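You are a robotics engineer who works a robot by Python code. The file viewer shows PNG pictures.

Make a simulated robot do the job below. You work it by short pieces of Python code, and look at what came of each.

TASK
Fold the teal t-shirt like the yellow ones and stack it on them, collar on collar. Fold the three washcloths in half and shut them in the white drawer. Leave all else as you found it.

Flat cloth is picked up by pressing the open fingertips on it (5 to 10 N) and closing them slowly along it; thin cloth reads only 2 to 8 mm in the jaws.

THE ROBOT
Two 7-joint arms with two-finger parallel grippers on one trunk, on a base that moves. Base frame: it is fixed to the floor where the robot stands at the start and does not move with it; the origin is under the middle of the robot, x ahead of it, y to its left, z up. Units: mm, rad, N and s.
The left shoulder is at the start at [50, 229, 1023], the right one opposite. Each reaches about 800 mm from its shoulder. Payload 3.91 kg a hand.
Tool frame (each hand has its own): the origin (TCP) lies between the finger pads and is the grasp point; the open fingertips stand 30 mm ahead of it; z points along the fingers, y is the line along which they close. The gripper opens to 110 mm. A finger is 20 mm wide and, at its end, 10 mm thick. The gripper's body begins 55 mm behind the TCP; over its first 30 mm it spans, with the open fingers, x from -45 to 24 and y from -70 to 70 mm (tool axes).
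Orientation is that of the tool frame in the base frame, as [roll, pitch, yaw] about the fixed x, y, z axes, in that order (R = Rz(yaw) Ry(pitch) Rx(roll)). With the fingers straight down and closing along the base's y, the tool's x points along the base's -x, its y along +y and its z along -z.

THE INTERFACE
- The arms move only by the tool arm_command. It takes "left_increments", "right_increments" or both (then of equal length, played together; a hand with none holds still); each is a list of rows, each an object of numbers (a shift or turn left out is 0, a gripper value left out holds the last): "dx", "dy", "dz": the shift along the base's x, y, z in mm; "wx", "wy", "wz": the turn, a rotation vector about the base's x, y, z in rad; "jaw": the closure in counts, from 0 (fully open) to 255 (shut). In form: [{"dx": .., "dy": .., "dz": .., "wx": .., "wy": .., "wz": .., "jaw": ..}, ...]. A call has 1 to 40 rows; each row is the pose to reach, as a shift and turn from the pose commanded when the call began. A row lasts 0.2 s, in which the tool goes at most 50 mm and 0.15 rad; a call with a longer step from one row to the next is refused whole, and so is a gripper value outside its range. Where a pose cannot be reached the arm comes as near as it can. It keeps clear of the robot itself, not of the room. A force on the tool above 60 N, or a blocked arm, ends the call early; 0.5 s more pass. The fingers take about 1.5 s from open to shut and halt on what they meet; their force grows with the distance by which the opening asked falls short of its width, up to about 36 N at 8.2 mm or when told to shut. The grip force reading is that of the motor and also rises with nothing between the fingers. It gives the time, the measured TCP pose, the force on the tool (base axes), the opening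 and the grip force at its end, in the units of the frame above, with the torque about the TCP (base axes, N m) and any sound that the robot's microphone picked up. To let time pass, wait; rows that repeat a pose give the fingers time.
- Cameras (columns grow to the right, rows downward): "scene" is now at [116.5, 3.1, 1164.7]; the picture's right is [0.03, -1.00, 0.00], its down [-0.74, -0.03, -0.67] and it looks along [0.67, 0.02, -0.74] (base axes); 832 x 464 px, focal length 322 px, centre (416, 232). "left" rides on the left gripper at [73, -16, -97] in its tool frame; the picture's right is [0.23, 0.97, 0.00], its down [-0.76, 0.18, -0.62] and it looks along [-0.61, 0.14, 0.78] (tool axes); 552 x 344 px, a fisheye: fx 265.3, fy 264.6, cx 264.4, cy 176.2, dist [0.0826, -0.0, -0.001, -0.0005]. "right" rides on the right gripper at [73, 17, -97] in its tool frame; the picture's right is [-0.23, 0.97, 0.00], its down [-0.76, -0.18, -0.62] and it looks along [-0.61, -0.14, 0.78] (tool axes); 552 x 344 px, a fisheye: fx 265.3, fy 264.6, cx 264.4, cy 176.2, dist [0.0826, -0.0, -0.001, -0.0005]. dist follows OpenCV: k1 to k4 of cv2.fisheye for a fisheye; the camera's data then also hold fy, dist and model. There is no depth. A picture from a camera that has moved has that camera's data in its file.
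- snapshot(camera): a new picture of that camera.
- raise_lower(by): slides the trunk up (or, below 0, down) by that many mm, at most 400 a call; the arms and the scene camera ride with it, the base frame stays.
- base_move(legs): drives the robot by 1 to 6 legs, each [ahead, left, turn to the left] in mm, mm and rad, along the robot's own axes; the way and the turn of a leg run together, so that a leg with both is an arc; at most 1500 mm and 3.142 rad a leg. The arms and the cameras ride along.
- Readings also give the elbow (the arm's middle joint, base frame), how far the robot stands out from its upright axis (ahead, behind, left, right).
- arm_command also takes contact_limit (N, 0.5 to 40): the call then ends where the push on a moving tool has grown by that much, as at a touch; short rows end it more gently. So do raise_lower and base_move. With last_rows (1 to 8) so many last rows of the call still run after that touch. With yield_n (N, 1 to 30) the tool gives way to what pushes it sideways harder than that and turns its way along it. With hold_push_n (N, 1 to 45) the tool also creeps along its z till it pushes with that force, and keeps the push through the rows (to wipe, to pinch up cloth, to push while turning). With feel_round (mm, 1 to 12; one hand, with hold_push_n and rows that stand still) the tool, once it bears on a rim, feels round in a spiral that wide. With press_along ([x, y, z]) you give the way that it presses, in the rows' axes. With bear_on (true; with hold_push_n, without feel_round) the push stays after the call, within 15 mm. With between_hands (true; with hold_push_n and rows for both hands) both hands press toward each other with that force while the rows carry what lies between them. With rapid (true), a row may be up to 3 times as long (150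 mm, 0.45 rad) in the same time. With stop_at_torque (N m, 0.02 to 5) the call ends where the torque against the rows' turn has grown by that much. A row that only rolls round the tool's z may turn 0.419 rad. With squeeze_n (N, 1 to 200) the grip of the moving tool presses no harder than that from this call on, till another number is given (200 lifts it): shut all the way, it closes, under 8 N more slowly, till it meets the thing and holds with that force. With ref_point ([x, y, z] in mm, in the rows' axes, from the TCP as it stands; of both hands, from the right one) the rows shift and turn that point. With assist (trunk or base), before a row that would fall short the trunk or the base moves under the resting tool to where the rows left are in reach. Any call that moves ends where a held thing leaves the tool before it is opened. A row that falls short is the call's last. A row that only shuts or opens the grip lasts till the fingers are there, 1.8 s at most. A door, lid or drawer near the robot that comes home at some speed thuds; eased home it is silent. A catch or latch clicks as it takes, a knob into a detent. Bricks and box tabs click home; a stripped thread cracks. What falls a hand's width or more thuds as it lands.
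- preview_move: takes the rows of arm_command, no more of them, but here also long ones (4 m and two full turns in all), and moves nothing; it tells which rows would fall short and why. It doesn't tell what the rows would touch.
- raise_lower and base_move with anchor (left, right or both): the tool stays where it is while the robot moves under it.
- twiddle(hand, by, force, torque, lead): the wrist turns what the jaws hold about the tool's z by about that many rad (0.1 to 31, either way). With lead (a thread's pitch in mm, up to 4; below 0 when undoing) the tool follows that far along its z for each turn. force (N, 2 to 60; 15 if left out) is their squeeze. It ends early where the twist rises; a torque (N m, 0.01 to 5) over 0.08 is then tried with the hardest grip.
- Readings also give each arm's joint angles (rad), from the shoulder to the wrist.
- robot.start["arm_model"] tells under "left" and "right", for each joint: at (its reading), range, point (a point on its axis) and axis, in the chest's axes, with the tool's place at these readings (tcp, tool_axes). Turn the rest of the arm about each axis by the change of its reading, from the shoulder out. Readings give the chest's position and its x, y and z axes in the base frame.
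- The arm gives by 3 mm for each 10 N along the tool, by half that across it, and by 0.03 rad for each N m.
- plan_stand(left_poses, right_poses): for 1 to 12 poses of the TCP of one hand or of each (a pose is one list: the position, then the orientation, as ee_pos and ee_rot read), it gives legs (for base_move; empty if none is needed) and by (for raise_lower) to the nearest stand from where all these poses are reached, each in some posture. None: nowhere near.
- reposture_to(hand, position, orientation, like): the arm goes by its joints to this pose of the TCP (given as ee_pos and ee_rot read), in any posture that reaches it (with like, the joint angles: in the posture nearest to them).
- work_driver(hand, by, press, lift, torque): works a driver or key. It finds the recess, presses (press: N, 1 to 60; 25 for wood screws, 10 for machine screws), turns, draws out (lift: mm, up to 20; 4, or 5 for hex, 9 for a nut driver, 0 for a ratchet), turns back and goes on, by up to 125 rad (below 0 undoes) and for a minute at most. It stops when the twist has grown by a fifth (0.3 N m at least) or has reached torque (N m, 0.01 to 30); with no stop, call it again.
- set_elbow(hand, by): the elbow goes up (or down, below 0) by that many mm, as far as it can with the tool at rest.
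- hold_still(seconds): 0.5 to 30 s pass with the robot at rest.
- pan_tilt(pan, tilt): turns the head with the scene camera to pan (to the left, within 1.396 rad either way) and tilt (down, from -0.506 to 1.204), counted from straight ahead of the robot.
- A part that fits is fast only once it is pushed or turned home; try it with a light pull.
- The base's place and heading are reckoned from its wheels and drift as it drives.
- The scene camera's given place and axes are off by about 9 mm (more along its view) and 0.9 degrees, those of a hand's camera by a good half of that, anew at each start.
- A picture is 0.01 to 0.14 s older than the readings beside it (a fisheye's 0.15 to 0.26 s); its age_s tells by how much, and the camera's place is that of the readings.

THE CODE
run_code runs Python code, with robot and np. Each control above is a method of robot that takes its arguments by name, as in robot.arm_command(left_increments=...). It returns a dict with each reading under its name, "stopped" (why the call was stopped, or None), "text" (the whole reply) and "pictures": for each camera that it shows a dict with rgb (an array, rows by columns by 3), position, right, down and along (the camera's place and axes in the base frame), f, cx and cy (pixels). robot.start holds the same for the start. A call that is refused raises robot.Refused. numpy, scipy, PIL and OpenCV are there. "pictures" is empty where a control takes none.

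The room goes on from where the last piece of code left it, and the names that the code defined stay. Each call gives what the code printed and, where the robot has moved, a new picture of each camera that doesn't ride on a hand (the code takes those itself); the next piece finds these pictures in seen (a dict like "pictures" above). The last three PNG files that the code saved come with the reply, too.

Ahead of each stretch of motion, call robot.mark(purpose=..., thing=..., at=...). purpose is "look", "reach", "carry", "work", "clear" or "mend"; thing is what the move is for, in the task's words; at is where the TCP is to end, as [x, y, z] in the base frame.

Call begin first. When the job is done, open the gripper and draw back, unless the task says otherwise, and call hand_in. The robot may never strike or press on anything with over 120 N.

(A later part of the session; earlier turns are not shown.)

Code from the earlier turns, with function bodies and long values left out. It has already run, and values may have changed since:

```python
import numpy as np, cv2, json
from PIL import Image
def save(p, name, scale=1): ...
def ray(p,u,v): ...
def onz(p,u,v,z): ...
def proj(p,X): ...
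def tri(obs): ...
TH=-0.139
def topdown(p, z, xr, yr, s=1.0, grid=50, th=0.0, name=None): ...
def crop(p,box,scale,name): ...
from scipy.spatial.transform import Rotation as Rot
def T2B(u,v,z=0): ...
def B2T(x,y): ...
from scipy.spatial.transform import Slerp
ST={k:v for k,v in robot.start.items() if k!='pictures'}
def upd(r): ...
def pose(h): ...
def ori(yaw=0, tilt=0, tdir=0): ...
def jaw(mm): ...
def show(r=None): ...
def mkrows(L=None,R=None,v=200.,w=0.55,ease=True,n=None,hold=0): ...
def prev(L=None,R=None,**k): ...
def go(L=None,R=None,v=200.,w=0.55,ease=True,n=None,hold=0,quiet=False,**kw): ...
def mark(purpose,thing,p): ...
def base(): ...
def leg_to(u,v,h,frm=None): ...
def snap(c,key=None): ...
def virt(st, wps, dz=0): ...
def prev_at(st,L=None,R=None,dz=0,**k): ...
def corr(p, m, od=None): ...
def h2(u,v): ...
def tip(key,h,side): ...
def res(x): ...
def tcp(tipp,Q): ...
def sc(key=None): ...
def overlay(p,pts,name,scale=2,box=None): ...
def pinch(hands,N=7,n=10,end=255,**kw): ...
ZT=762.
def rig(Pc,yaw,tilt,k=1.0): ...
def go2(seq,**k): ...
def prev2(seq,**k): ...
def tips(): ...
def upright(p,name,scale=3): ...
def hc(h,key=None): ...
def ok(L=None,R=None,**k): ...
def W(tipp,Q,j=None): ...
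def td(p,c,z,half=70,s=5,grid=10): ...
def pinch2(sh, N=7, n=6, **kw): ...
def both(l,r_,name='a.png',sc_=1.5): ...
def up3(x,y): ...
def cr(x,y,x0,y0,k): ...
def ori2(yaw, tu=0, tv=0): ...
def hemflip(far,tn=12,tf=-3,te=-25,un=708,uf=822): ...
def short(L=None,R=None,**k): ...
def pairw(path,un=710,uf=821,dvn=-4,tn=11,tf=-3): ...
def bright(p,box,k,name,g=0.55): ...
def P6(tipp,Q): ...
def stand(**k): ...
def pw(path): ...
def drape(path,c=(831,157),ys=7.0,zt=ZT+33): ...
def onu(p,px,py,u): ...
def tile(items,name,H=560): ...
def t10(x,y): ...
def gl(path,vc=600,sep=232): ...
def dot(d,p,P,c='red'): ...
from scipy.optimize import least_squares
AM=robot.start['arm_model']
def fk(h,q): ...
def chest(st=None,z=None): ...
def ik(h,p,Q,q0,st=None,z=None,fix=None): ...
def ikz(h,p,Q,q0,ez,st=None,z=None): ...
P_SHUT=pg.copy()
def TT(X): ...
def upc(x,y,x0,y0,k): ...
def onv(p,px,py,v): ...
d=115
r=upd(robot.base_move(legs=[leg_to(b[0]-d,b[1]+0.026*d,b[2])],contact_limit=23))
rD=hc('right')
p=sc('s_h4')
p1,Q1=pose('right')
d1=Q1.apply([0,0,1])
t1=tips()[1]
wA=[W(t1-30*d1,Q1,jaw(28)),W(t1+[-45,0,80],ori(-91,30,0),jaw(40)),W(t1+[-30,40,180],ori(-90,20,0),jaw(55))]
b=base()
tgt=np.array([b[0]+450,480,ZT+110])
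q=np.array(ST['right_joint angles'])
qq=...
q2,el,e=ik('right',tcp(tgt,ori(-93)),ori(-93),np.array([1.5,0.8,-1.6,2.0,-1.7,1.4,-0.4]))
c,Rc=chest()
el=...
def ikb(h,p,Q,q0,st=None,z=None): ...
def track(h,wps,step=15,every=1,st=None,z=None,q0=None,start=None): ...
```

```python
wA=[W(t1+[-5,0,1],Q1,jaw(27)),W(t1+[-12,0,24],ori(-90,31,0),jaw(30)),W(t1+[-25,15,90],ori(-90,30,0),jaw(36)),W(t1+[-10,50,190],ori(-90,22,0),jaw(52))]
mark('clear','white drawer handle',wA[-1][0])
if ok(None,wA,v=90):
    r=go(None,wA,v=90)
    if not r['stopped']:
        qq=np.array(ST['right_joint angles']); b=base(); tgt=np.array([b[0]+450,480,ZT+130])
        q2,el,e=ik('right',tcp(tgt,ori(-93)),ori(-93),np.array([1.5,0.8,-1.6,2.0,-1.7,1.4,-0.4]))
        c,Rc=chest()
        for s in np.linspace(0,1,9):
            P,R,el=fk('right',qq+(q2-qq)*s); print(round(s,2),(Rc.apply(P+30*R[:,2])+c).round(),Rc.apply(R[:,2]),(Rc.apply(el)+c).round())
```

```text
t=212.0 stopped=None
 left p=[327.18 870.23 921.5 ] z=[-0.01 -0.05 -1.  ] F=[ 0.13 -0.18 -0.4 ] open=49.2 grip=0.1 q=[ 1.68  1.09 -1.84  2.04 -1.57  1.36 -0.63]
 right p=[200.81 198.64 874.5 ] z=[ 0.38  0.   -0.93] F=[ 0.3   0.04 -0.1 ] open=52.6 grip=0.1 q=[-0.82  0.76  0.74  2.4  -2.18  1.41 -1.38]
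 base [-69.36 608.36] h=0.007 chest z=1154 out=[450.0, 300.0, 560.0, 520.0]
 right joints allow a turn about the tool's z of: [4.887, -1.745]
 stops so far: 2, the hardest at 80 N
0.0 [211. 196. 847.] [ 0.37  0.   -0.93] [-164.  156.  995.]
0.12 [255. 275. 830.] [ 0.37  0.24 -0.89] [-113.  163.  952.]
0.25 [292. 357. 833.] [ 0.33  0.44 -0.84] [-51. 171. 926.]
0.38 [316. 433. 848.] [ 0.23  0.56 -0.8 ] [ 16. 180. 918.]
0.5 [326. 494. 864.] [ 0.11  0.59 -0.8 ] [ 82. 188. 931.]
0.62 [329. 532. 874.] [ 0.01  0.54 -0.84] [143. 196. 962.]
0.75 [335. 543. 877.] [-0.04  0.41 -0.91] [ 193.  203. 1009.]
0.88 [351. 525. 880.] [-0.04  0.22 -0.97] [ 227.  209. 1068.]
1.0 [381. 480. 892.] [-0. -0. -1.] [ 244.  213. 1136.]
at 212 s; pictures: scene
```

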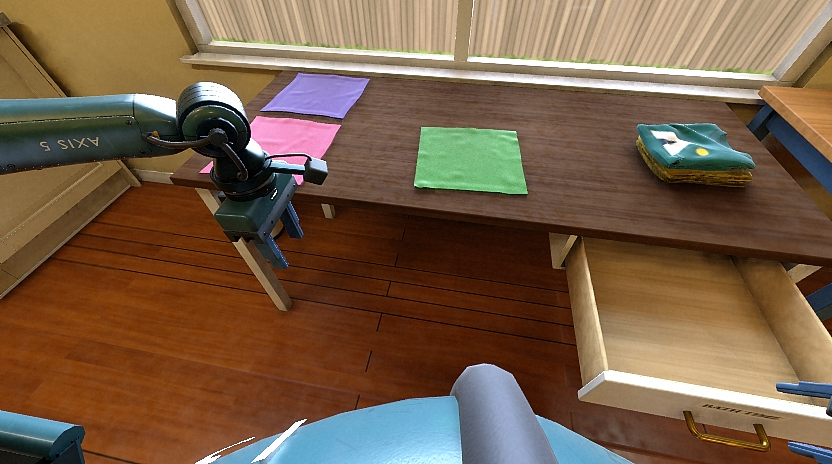

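```python
pD=sc('s_drawer_open')
b=base(); tgt=np.array([b[0]+420,380,ZT+130])
q2,el,e=ik('right',tcp(tgt,ori(-92)),ori(-92),np.array([1.6,1.0,-1.8,2.0,-1.6,1.36,-0.6])); print(q2,el)
mark('reach','green washcloth',(790,490,ZT+33))
pp=P6(tgt,ori(-92))
r=upd(robot.reposture_to(hand='right',position=pp[:3],orientation=pp[3:],like=[float(x) for x in q2])); show(r)
if not r['stopped']:
    r=upd(robot.base_move(legs=[leg_to(240,607,-0.03)])); show(r)
    p=sc('s_g2'); topdown(p,ZT+3,(560,1000),(400,820),2.2,50,TH,'top.png')
```

```text
[ 1.64  0.96 -1.79  1.97 -1.6   1.41 -0.52] [ 178.16  138.77 1161.99]
t=217.0 stopped=None
 left p=[327.18 870.23 921.6 ] z=[-0.01 -0.05 -1.  ] F=[ 0.13 -0.18 -0.2 ] open=49.2 grip=0.1 q=[ 1.68  1.09 -1.84  2.04 -1.57  1.36 -0.63]
 right p=[350.81 380.17 922.4 ] z=[-0.  0. -1.] F=[-0.01  0.1  -0.1 ] open=52.6 grip=0.1 q=[ 1.59  0.97 -1.73  1.97 -1.62  1.44 -0.53]
 base [-69.36 608.36] h=0.007 chest z=1153 out=[480.0, 300.0, 560.0, 540.0]
 stops so far: 2, the hardest at 80 N
t=219.4 stopped=None
 left p=[646.02 851.72 921.4 ] z=[-0.01 -0.05 -1.  ] F=[ 0.15 -0.38 -0.2 ] open=49.2 grip=0.1 q=[ 1.68  1.09 -1.84  2.04 -1.57  1.36 -0.63]
 right p=[651.35 361.13 921.7 ] z=[ 0. -0. -1.] F=[-0.03  0.2  -0.2 ] open=52.6 grip=0.1 q=[ 1.59  0.97 -1.73  1.97 -1.62  1.44 -0.53]
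 base [237.61 607.58] h=-0.033 chest z=1153 out=[480.0, 300.0, 560.0, 540.0]
 stops so far: 2, the hardest at 80 N
at 219 s; pictures: scene, top.png
```

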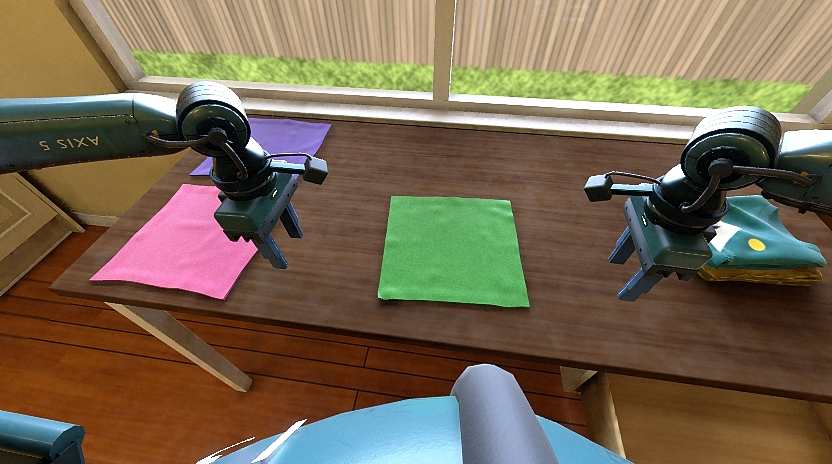

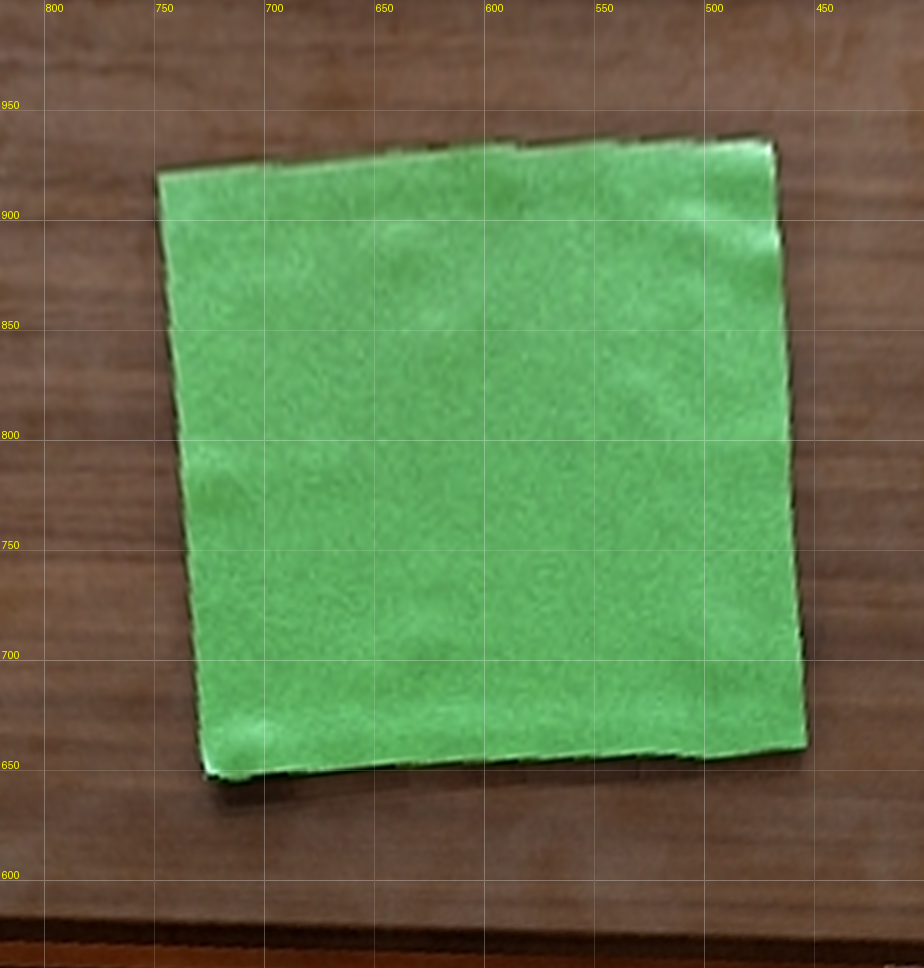

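```python
gL=np.array([783.7,714.5]); gR=np.array([796.8,484.5]); QL=ori(93.5); QR=ori(-86.5)
mark('reach','green washcloth',(*gL,ZT+33))
Lw=[W((*(gL+[-30,30]),ZT+85),ori(92),jaw(52)),W((*gL,ZT+45),QL,jaw(52))]
Rw=[W((*(gR+[-30,-30]),ZT+85),ori(-88),jaw(52)),W((*gR,ZT+45),QR,jaw(52))]
if ok(Lw,Rw):
    go(Lw,Rw,v=180)
    l=hc('left','l_g'); r_=hc('right','r_g')
    A=topdown(l,ZT+3,(600,980),(560,800),2.5,50,TH); B=topdown(r_,ZT+3,(600,980),(400,640),2.5,50,TH)
    Image.fromarray(np.hstack([A,B])).save('top.png'); both(l,r_)
```

```text
t=221.5 stopped=None
 left p=[783.91 714.2  837.  ] z=[-0. -0. -1.] F=[-0.06 -0.31 -0.2 ] open=52.2 grip=0.1 q=[ 1.46  0.4  -1.81  1.26 -1.58  1.27 -0.61]
 right p=[797.41 484.86 836.6 ] z=[-0. -0. -1.] F=[0.1  0.01 0.2 ] open=52.6 grip=0.0 q=[ 1.41  0.3  -1.72  1.1  -1.62  1.33 -0.85]
 base [238.02 607.54] h=-0.033 chest z=1153 out=[620.0, 300.0, 410.0, 370.0]
 left joints allow a turn about the tool's z of: [2.269, -3.491]
 right joints allow a turn about the tool's z of: [3.84, -2.094]
 stops so far: 2, the hardest at 80 N
at 222 s; pictures: scene, top.png, a.png
```

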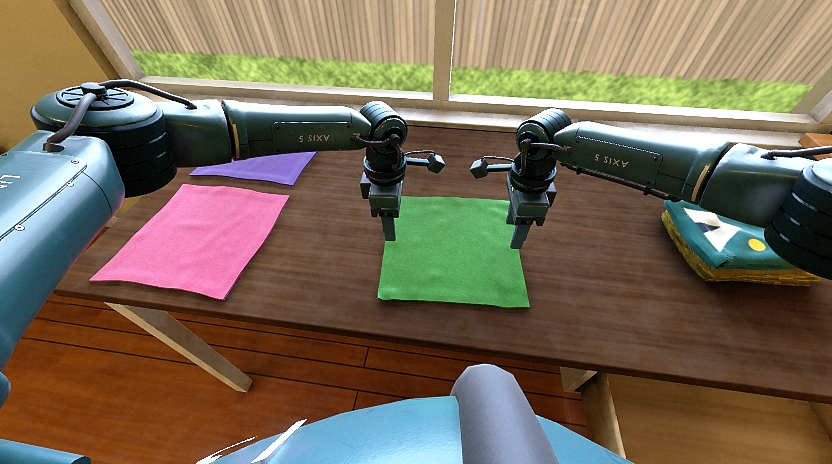

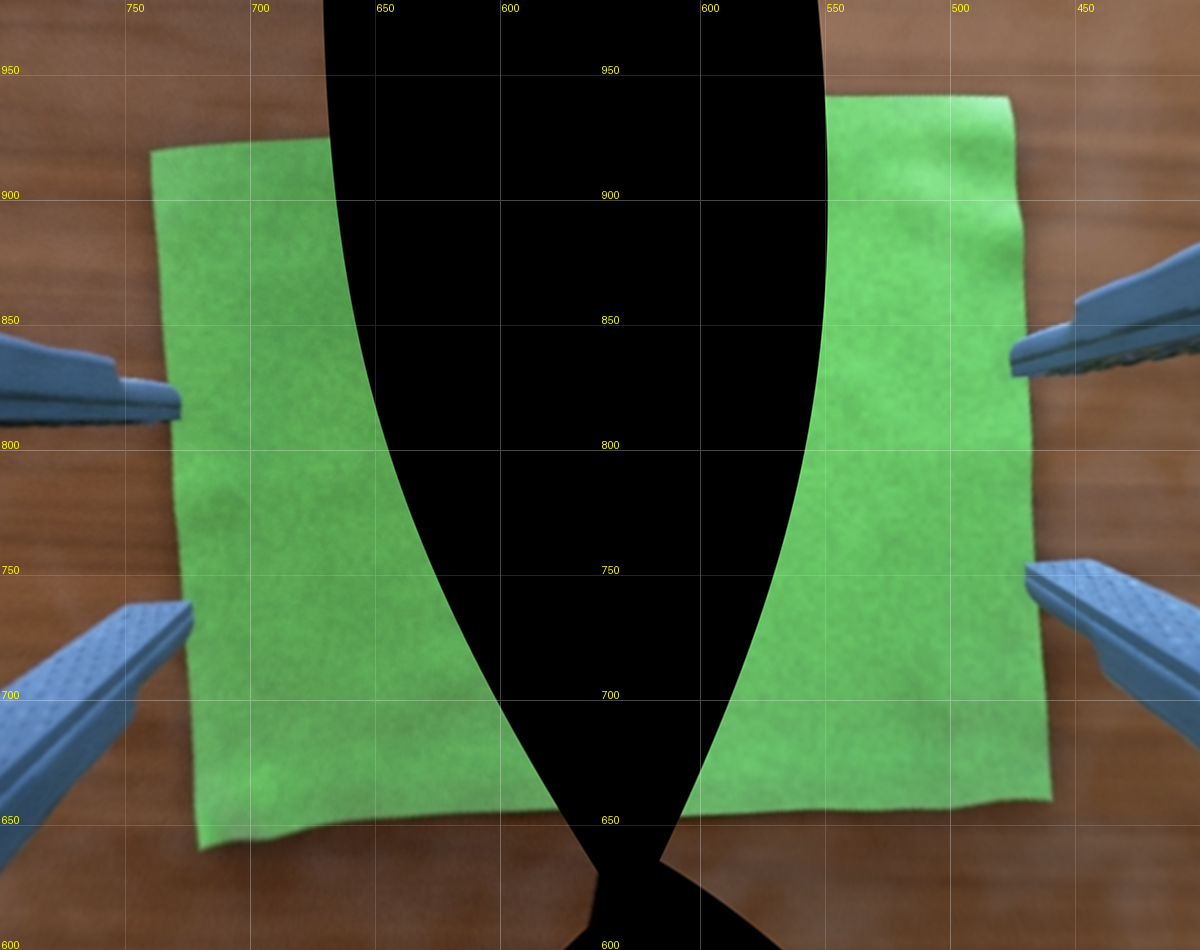

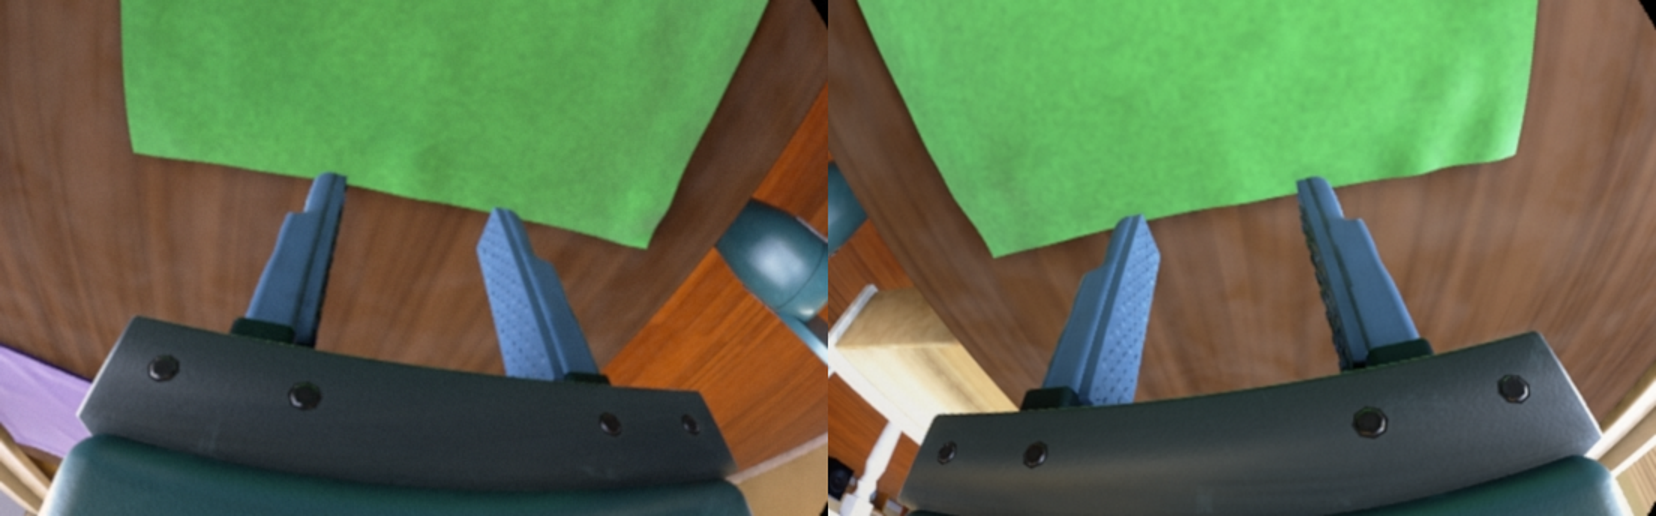

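```python
gL=np.array([783.3,709]); gR=np.array([798.3,489.5])
go([W((*gL,ZT+20),QL),W((*gL,ZT+6),QL)],[W((*gR,ZT+20),QR),W((*gR,ZT+6),QR)],v=70,quiet=True,squeeze_n=200)
print(tips(),ST['left_wrist_force'],ST['right_wrist_force'])
mark('work','green washcloth',(*gL,ZT+33))
r=pinch2({'left':(0,0),'right':(0,0)},N=7,n=6)
print(tips())
l=hc('left'); r_=hc('right'); both(l,r_)
```

```text
[array([783.34, 709.33, 767.9 ]), array([797.95, 489.21, 768.6 ])] [0.2, -0.3, -0.1] [0.0, -0.2, 0.9]
t=231.3 stopped=None
 left p=[783.01 708.32 793.8 ] z=[ 0.01  0.   -1.  ] F=[-0.26 -0.34  6.6 ] open=5.2 grip=8.4 q=[ 1.38  0.35 -1.83  1.18 -1.62  1.2  -0.61]
 right p=[798.56 489.67 798.  ] z=[ 0.01  0.   -1.  ] F=[-0.07 -0.21  8.6 ] open=4.4 grip=36.2 q=[ 1.34  0.26 -1.73  1.02 -1.66  1.26 -0.87]
 base [238.12 607.55] h=-0.033 chest z=1153 out=[620.0, 300.0, 390.0, 360.0]
 left joints allow a turn about the tool's z of: [2.269, -3.665]
 right joints allow a turn about the tool's z of: [3.84, -2.094]
 stops so far: 2, the hardest at 80 N
[array([783.18, 708.39, 763.8 ]), array([798.78, 489.77, 768.  ])]
at 231 s; pictures: scene, a.png
```

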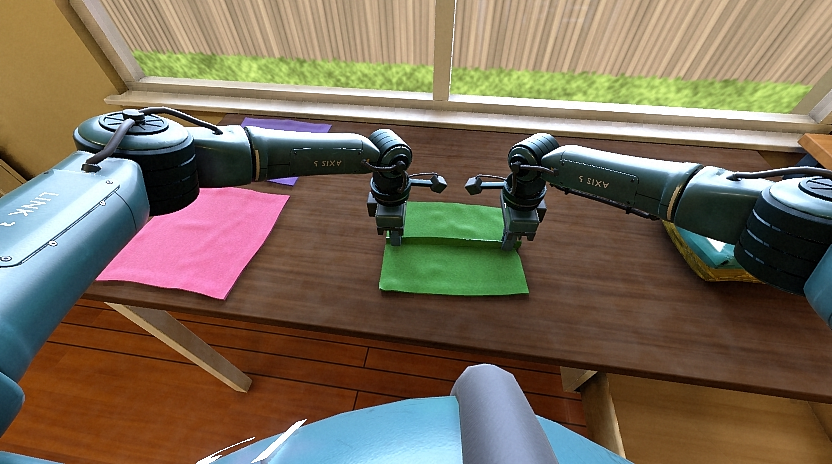

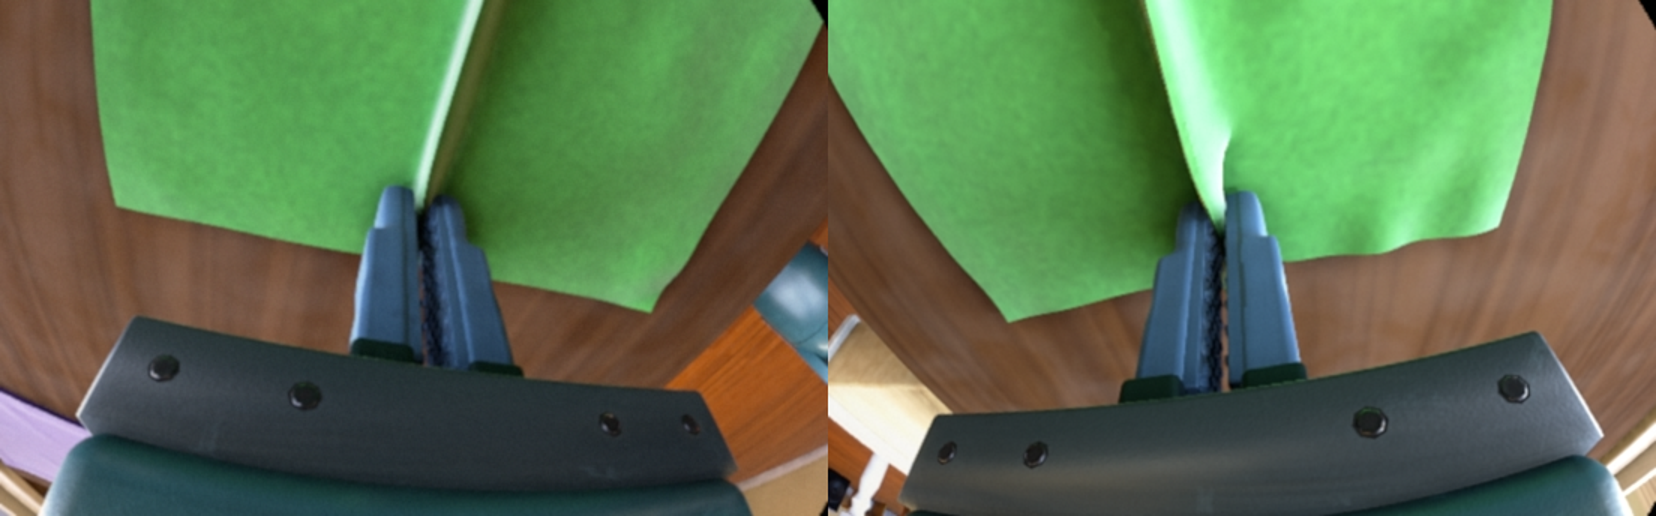

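```python
A=topdown(l,ZT+3,(620,960),(600,780),2.5,10,TH); B=topdown(r_,ZT+3,(620,960),(420,600),2.5,10,TH)
Image.fromarray(np.hstack([A,B])).save('top.png')
def pair(c,z,ang,sep,lean=0,j=None,dzr=3.5):
    # c: middle (u,v); ang: yaw of the fold line (deg); returns left and right waypoints
    a=np.radians(ang); e=np.array([-np.sin(a),np.cos(a)])
    return W((*(np.array(c)+e*sep/2),z),ori(90+ang,lean,ang),j),W((*(np.array(c)-e*sep/2),z+dzr),ori(-90+ang,lean,ang),j)
def pairs(lst): 
    x=[pair(*a) for a in lst]; return [a for a,b in x],[b for a,b in x]
a,b=tips(); c0=(a+b)[:2]/2; SEP=np.linalg.norm((a-b)[:2]); print(c0,SEP)
hd=np.degrees(base()[2])
Lw,Rw=pairs([(c0,ZT+50,3.5,SEP),(c0,ZT+130,2,SEP),(c0+[-25,-5],ZT+185,hd,SEP)])
mark('work','green washcloth',Lw[-1][0])
if ok(Lw,Rw,v=110):
    go(Lw,Rw,v=110)
    l=hc('left'); r_=hc('right'); both(l,r_)
    p=sc('s_g3'); crop(p,(330,120,590,330),5,'b.png')
```

```text
[790.98 599.08] 219.1791583430506
t=233.9 stopped=None
 left p=[769.59 704.63 973.5 ] z=[-0.   -0.01 -1.  ] F=[ 0.15 -0.38 -0.3 ] open=5.0 grip=6.9 q=[ 1.67  0.45 -1.69  1.41 -1.46  1.51 -0.62]
 right p=[761.11 483.82 976.6 ] z=[-0.  0. -1.] F=[-0.07  0.5  -0.3 ] open=4.4 grip=36.3 q=[ 1.63  0.44 -1.61  1.41 -1.51  1.56 -0.6 ]
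 base [238.02 607.54] h=-0.033 chest z=1152 out=[580.0, 300.0, 420.0, 410.0]
 left joints allow a turn about the tool's z of: [2.269, -3.665]
 right joints allow a turn about the tool's z of: [3.665, -2.269]
 stops so far: 2, the hardest at 80 N
at 235 s; pictures: scene, top.png, a.png, b.png
```

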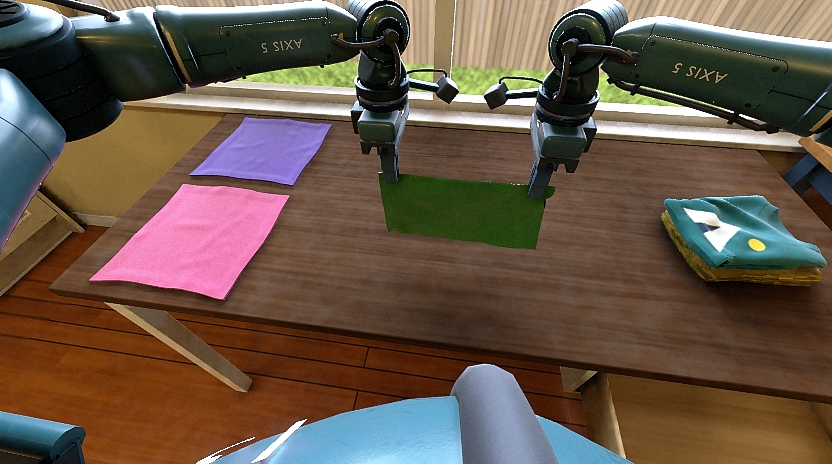

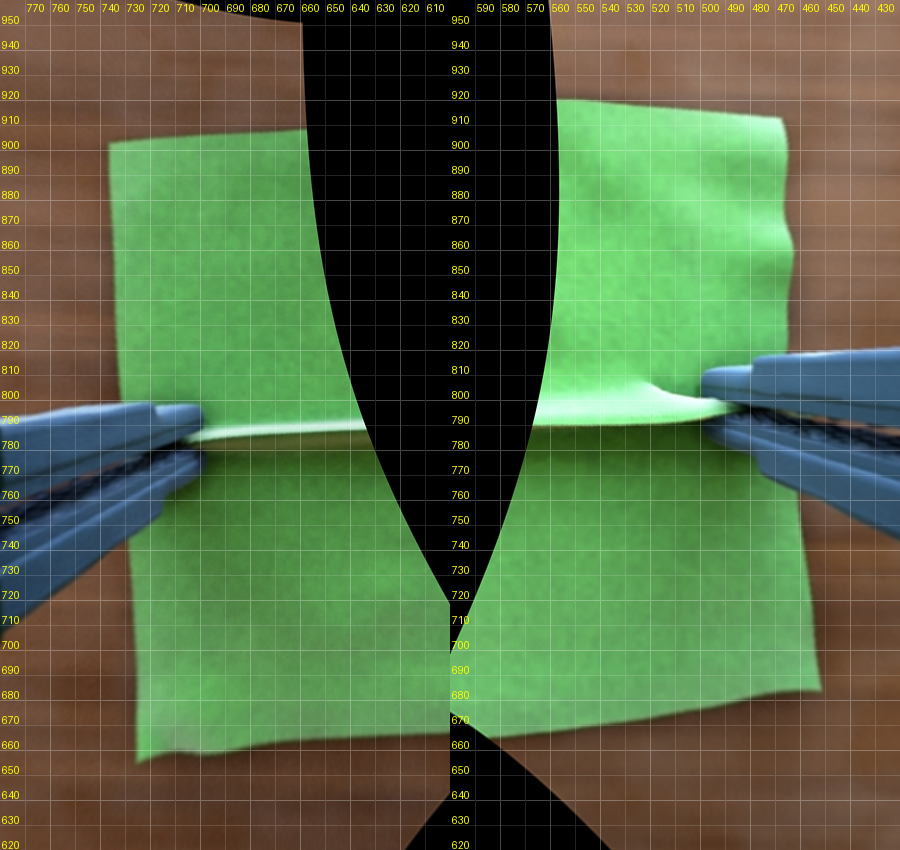

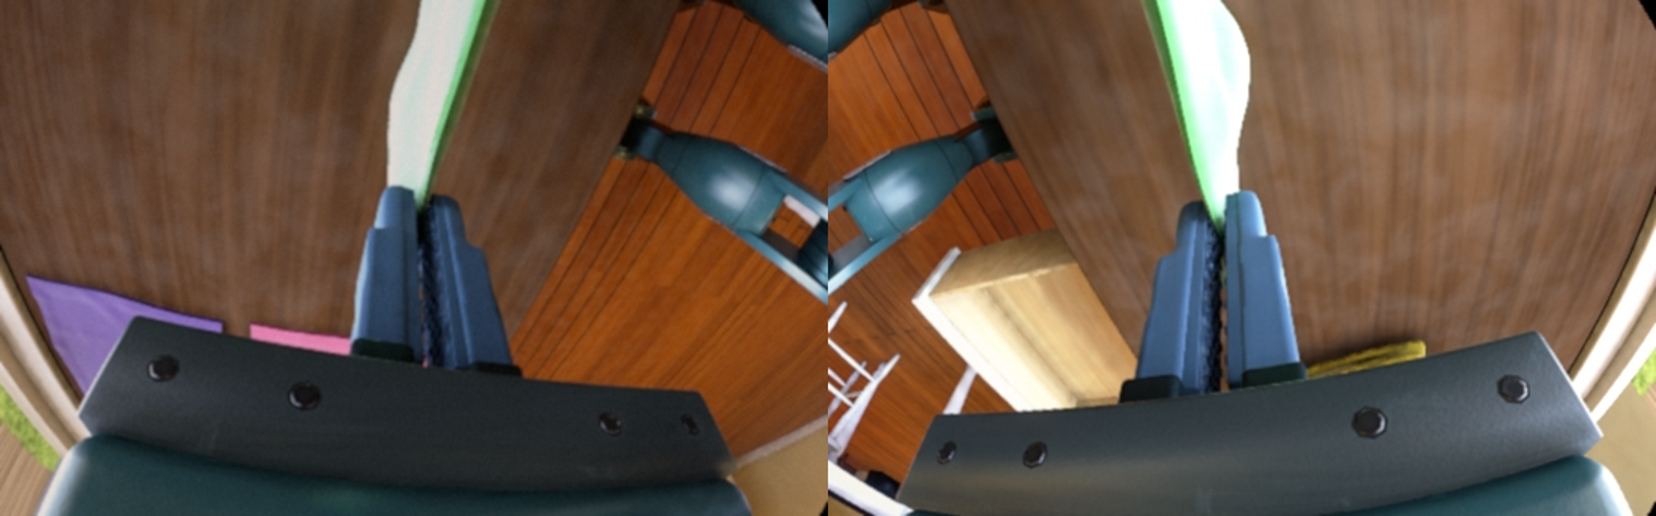

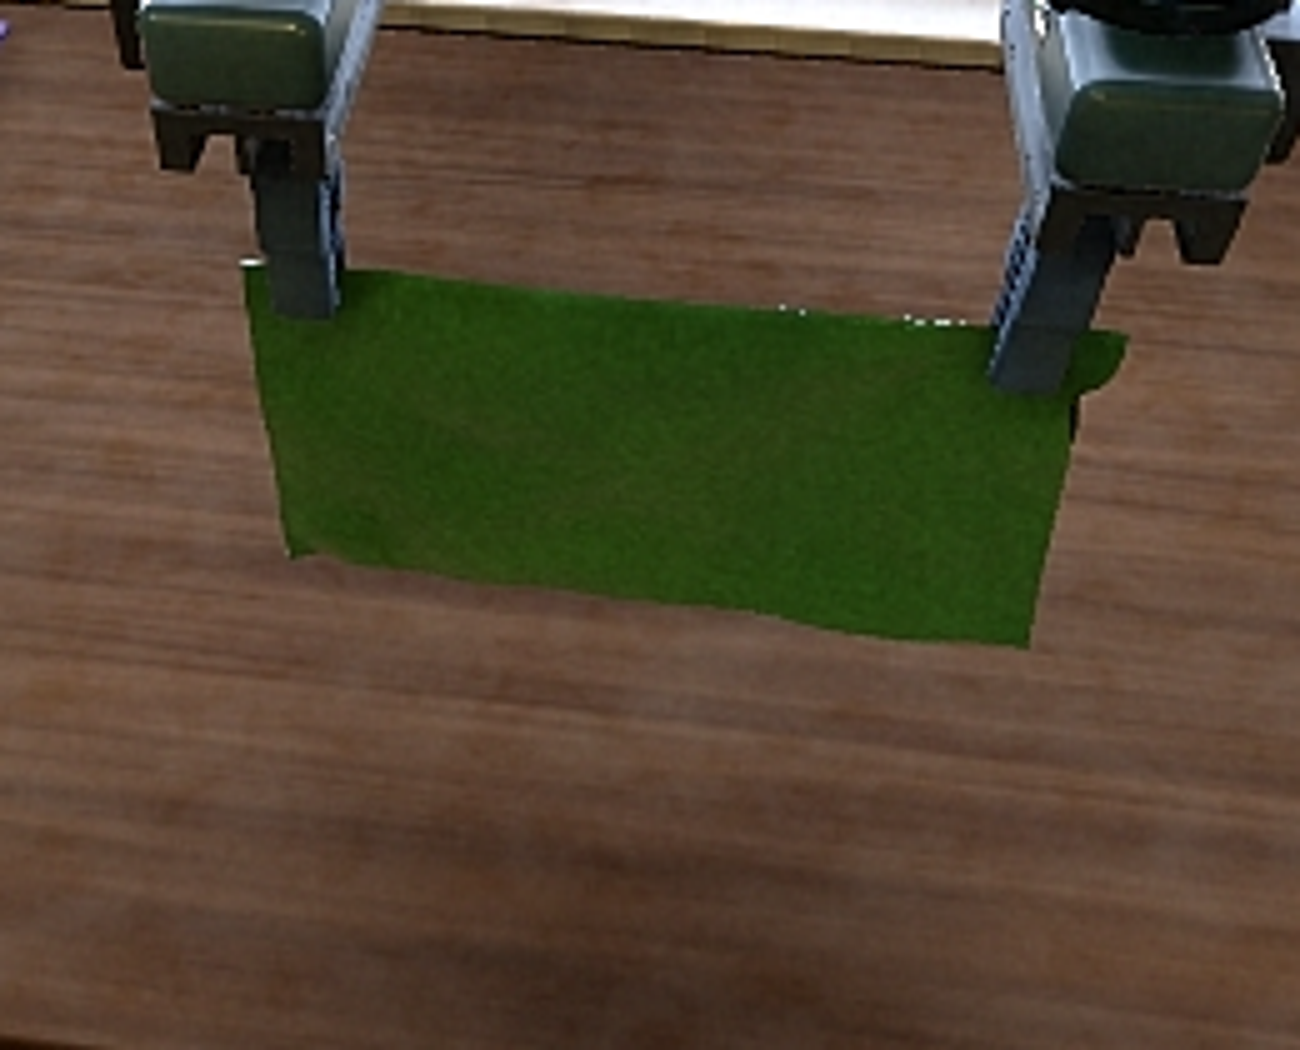

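```python
mark('carry','green washcloth',(400,245,665))
s1=(-20,530,-0.033); s2=(-25,150,-0.033)
r=upd(robot.base_move(legs=[leg_to(*s1),leg_to(*s2,frm=s1)])); show(r)
p=sc('s_d1'); Image.fromarray(p['rgb']).resize((1664,928),Image.BICUBIC).save('b.png')
l=hc('left','l_d1'); r_=hc('right','r_d1'); both(l,r_)
topdown(p,735,(150,750),(-200,450),1.6,50,TH,'top.png')
```

```text
t=240.4 stopped=None
 left p=[508.44 249.45 973.2 ] z=[-0.   -0.01 -1.  ] F=[ 0.15 -0.38 -0.3 ] open=5.0 grip=7.1 q=[ 1.67  0.45 -1.69  1.41 -1.46  1.51 -0.62]
 right p=[500.66  28.64 976.  ] z=[-0.  0. -1.] F=[ 0.02  0.61 -0.3 ] open=4.4 grip=35.7 q=[ 1.62  0.44 -1.61  1.41 -1.52  1.56 -0.6 ]
 base [-19.2  148.07] h=-0.024 chest z=1152 out=[580.0, 300.0, 420.0, 410.0]
 stops so far: 2, the hardest at 80 N
at 242 s; pictures: scene, b.png, a.png, top.png
```

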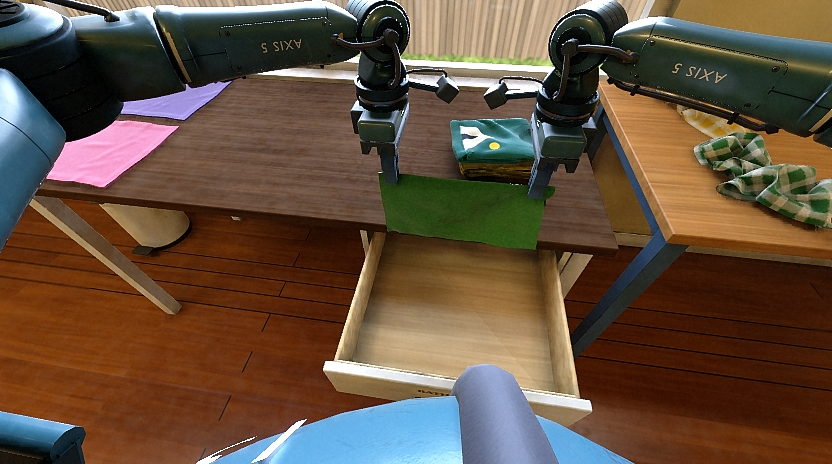

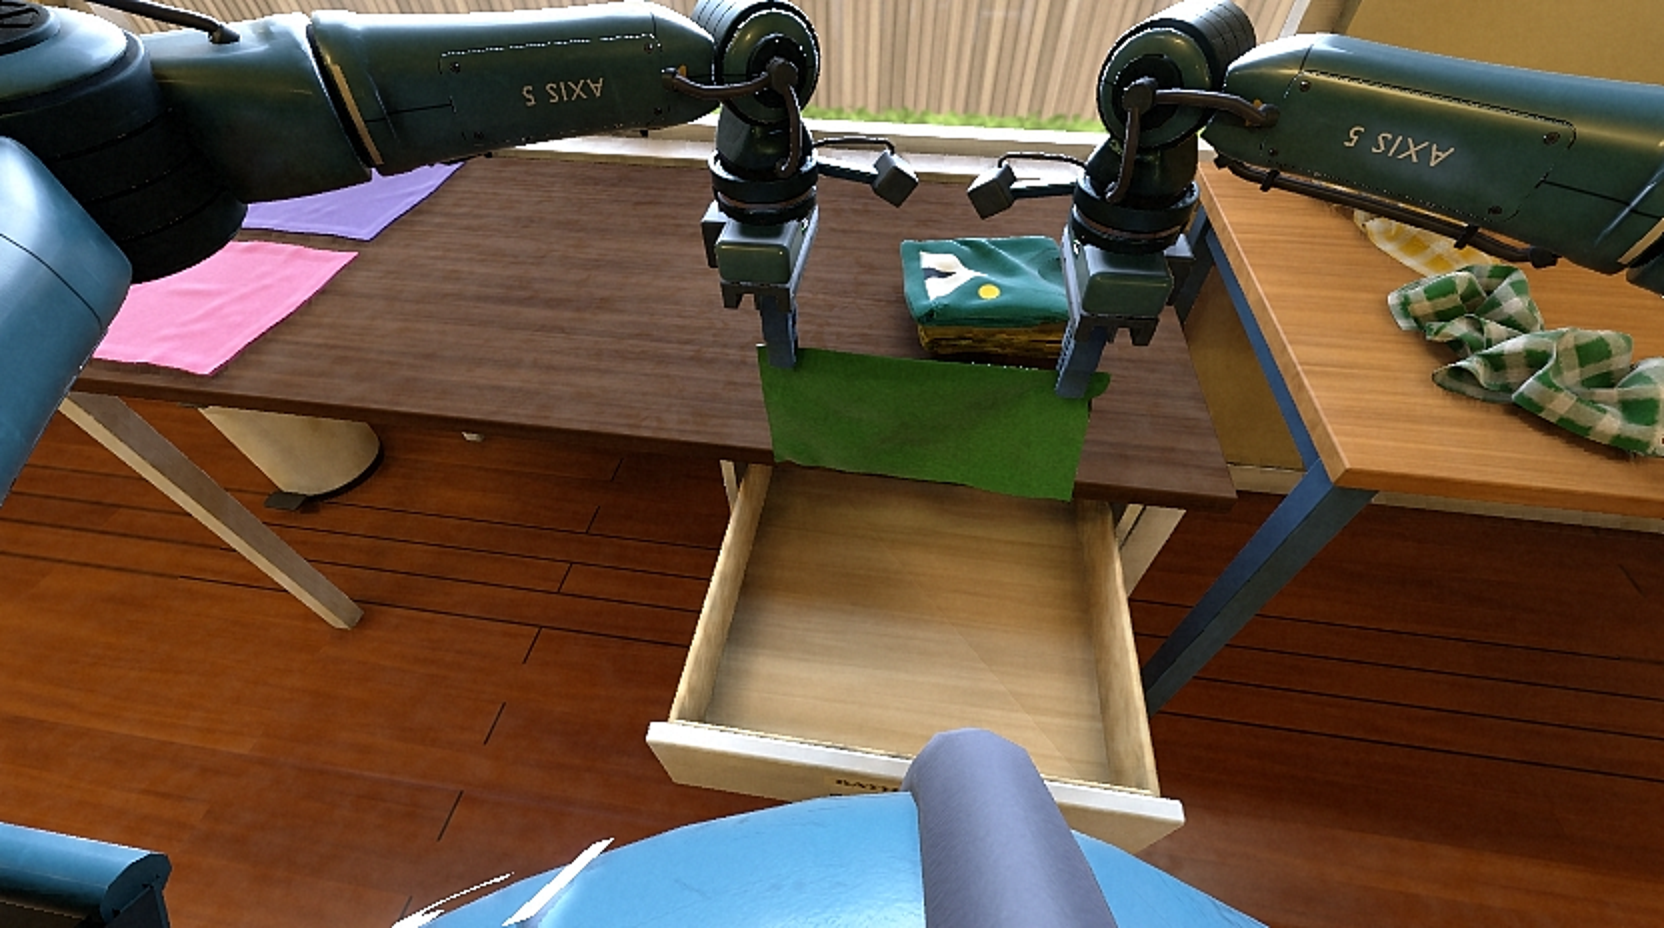

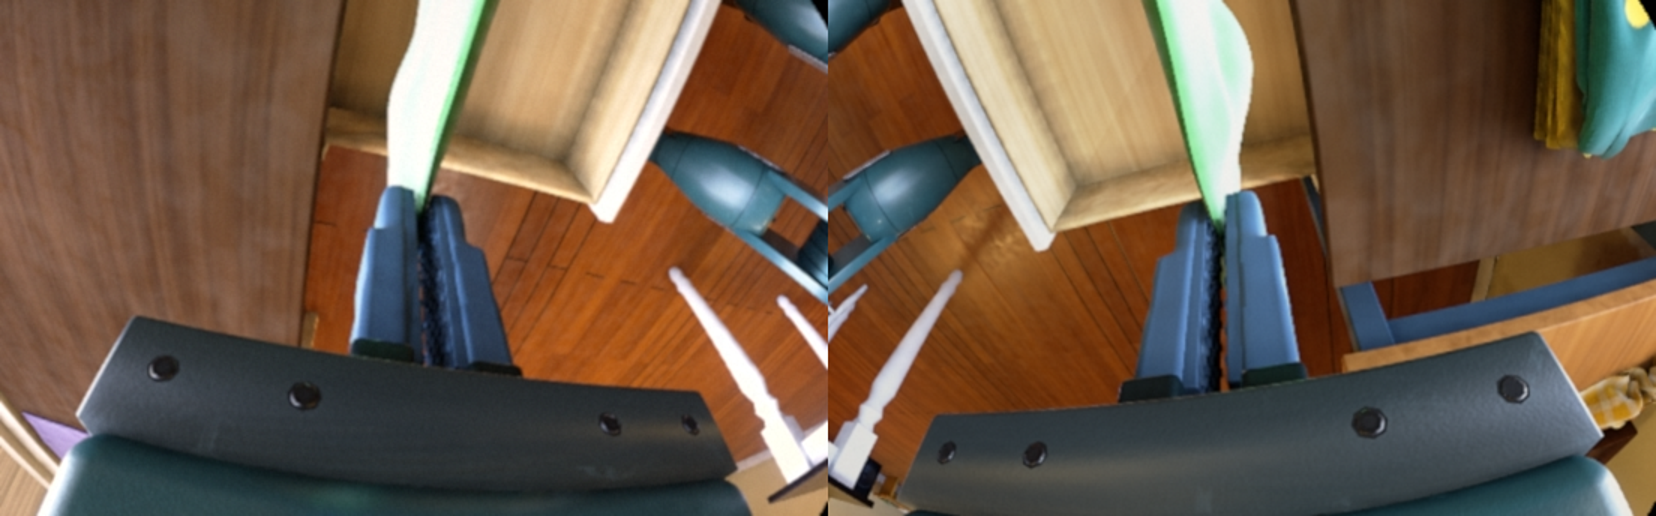

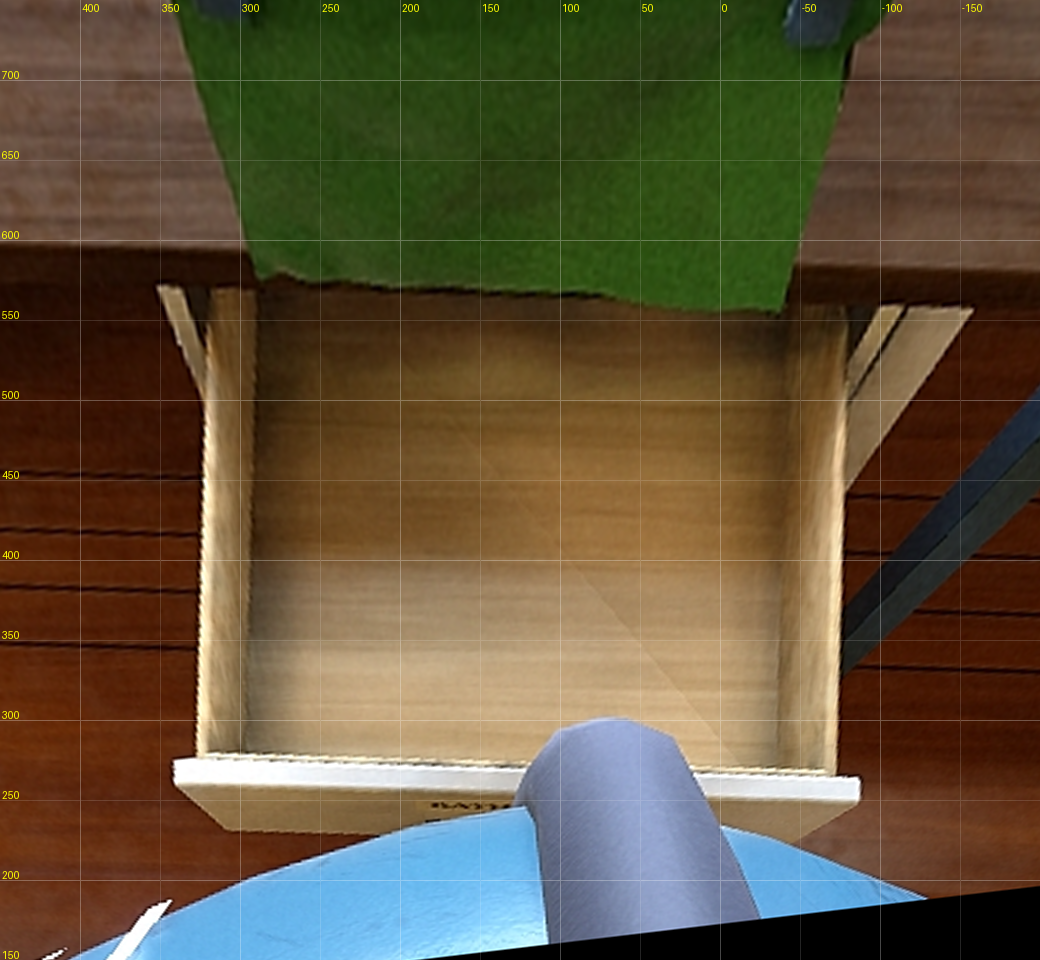

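```python
def hp(x,y): return ((x%828+.5)/1.5-.5,(y+.5)/1.5-.5)
for nm,cam,xy,z in [('L floor corner',l,(567,165),625),('L floor edge',l,(445,135),625),('L floor front',l,(625,30),625),('L wall top corner',l,(592,200),720),('L panel inner',l,(590,207),735),('L panel outer',l,(612,221),735),('L panel inner2',l,(688,10),735),('L table top edge',l,(320,150),762),('L table top edge',l,(338,20),762),
   ('R floor corner',r_,(1078,185),625),('R floor edge',r_,(1185,160),625),('R floor front',r_,(1000,30),625),('R panel inner',r_,(1053,232),735),('R panel outer',r_,(1035,250),735),('R table edge',r_,(1318,150),762),('R table edge',r_,(1300,20),762)]:
    print(nm,TT(onz(cam,*hp(*xy),z)).round())
A=topdown(l,625,(220,620),(100,400),2,50,TH); B=topdown(r_,625,(220,620),(-150,150),2,50,TH)
Image.fromarray(np.hstack([A,B])).save('top.png')
# hanging length from the scene camera
for xy in [(760,345),(775,462),(1073,500),(1110,373),(925,478)]: print(onu(p,xy[0]/2-.25,xy[1]/2-.25,504))
```

```text
L floor corner [284. 325. 625.]
L floor edge [444. 322. 625.]
L floor front [279. 150. 625.]
L wall top corner [292. 323. 720.]
L panel inner [300. 325. 735.]
L panel outer [266. 335. 735.]
L panel inner2 [289. 118. 735.]
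L table top edge [568. 309. 762.]
L table top edge [567. 205. 762.]
R floor corner [282. -63. 625.]
R floor edge [425. -70. 625.]
R floor front [277. 144. 625.]
R panel inner [289. -64. 735.]
R panel outer [256. -79. 735.]
R table edge [563. -35. 762.]
R table edge [567.  69. 762.]
[504.   270.63 959.65]
[504.   269.25 817.23]
[504.   -18.14 798.8 ]
[504.    -4.12 956.17]
[504.   123.86 812.51]
at 242 s; pictures: top.png
```

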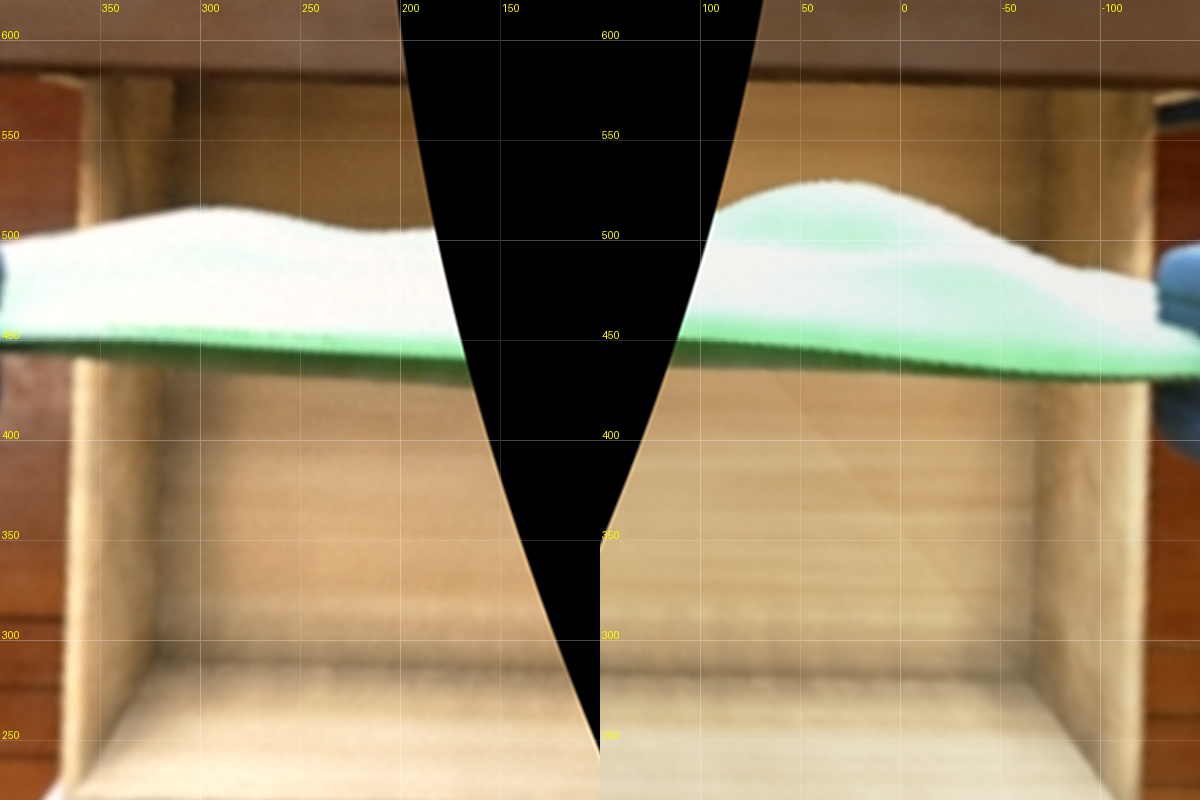

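```python
ZF=625; AD=-1.5
def lay(path,vc=127,zf=ZF,sep=None):
    return pairs([((u,vc+0.026*(450-u)),zf+h,AD,sep or SEP,ln)+tuple(x) for u,h,ln,*x in path])
path=[(530,200,0),(534,122,3),(497,101,7),(455,61,11)]
rest=[(420,28,14),(403,15,15)]
print(short(*lay(path+rest+[(380,12,4),(380,150,0)])))
Lw,Rw=lay(path)
if ok(Lw,Rw,v=110):
    go(Lw,Rw,v=110)
    l=hc('left'); r_=hc('right'); both(l,r_)
    p=sc(); crop(p,(320,160,600,400),5,'b.png')
```

```text
OK
t=245.4 stopped=None
 left p=[452.  235.7 715.1] z=[ 0.18 -0.   -0.98] F=[ 0.23 -0.17 -0.1 ] open=4.8 grip=7.3 q=[ 1.26  0.4  -1.97  1.48 -2.05  1.   -0.25]
 right p=[445.66  16.91 718.3 ] z=[ 0.19 -0.   -0.98] F=[ 0.26  0.34 -0.2 ] open=4.4 grip=36.2 q=[ 1.2   0.49 -1.86  1.52 -2.12  1.04 -0.31]
 base [-19.17 147.87] h=-0.024 chest z=1153 out=[520.0, 300.0, 410.0, 430.0]
 left joints allow a turn about the tool's z of: [2.967, -3.84]
 right joints allow a turn about the tool's z of: [4.014, -2.793]
 stops so far: 2, the hardest at 80 N
at 245 s; pictures: scene, a.png, b.png
```

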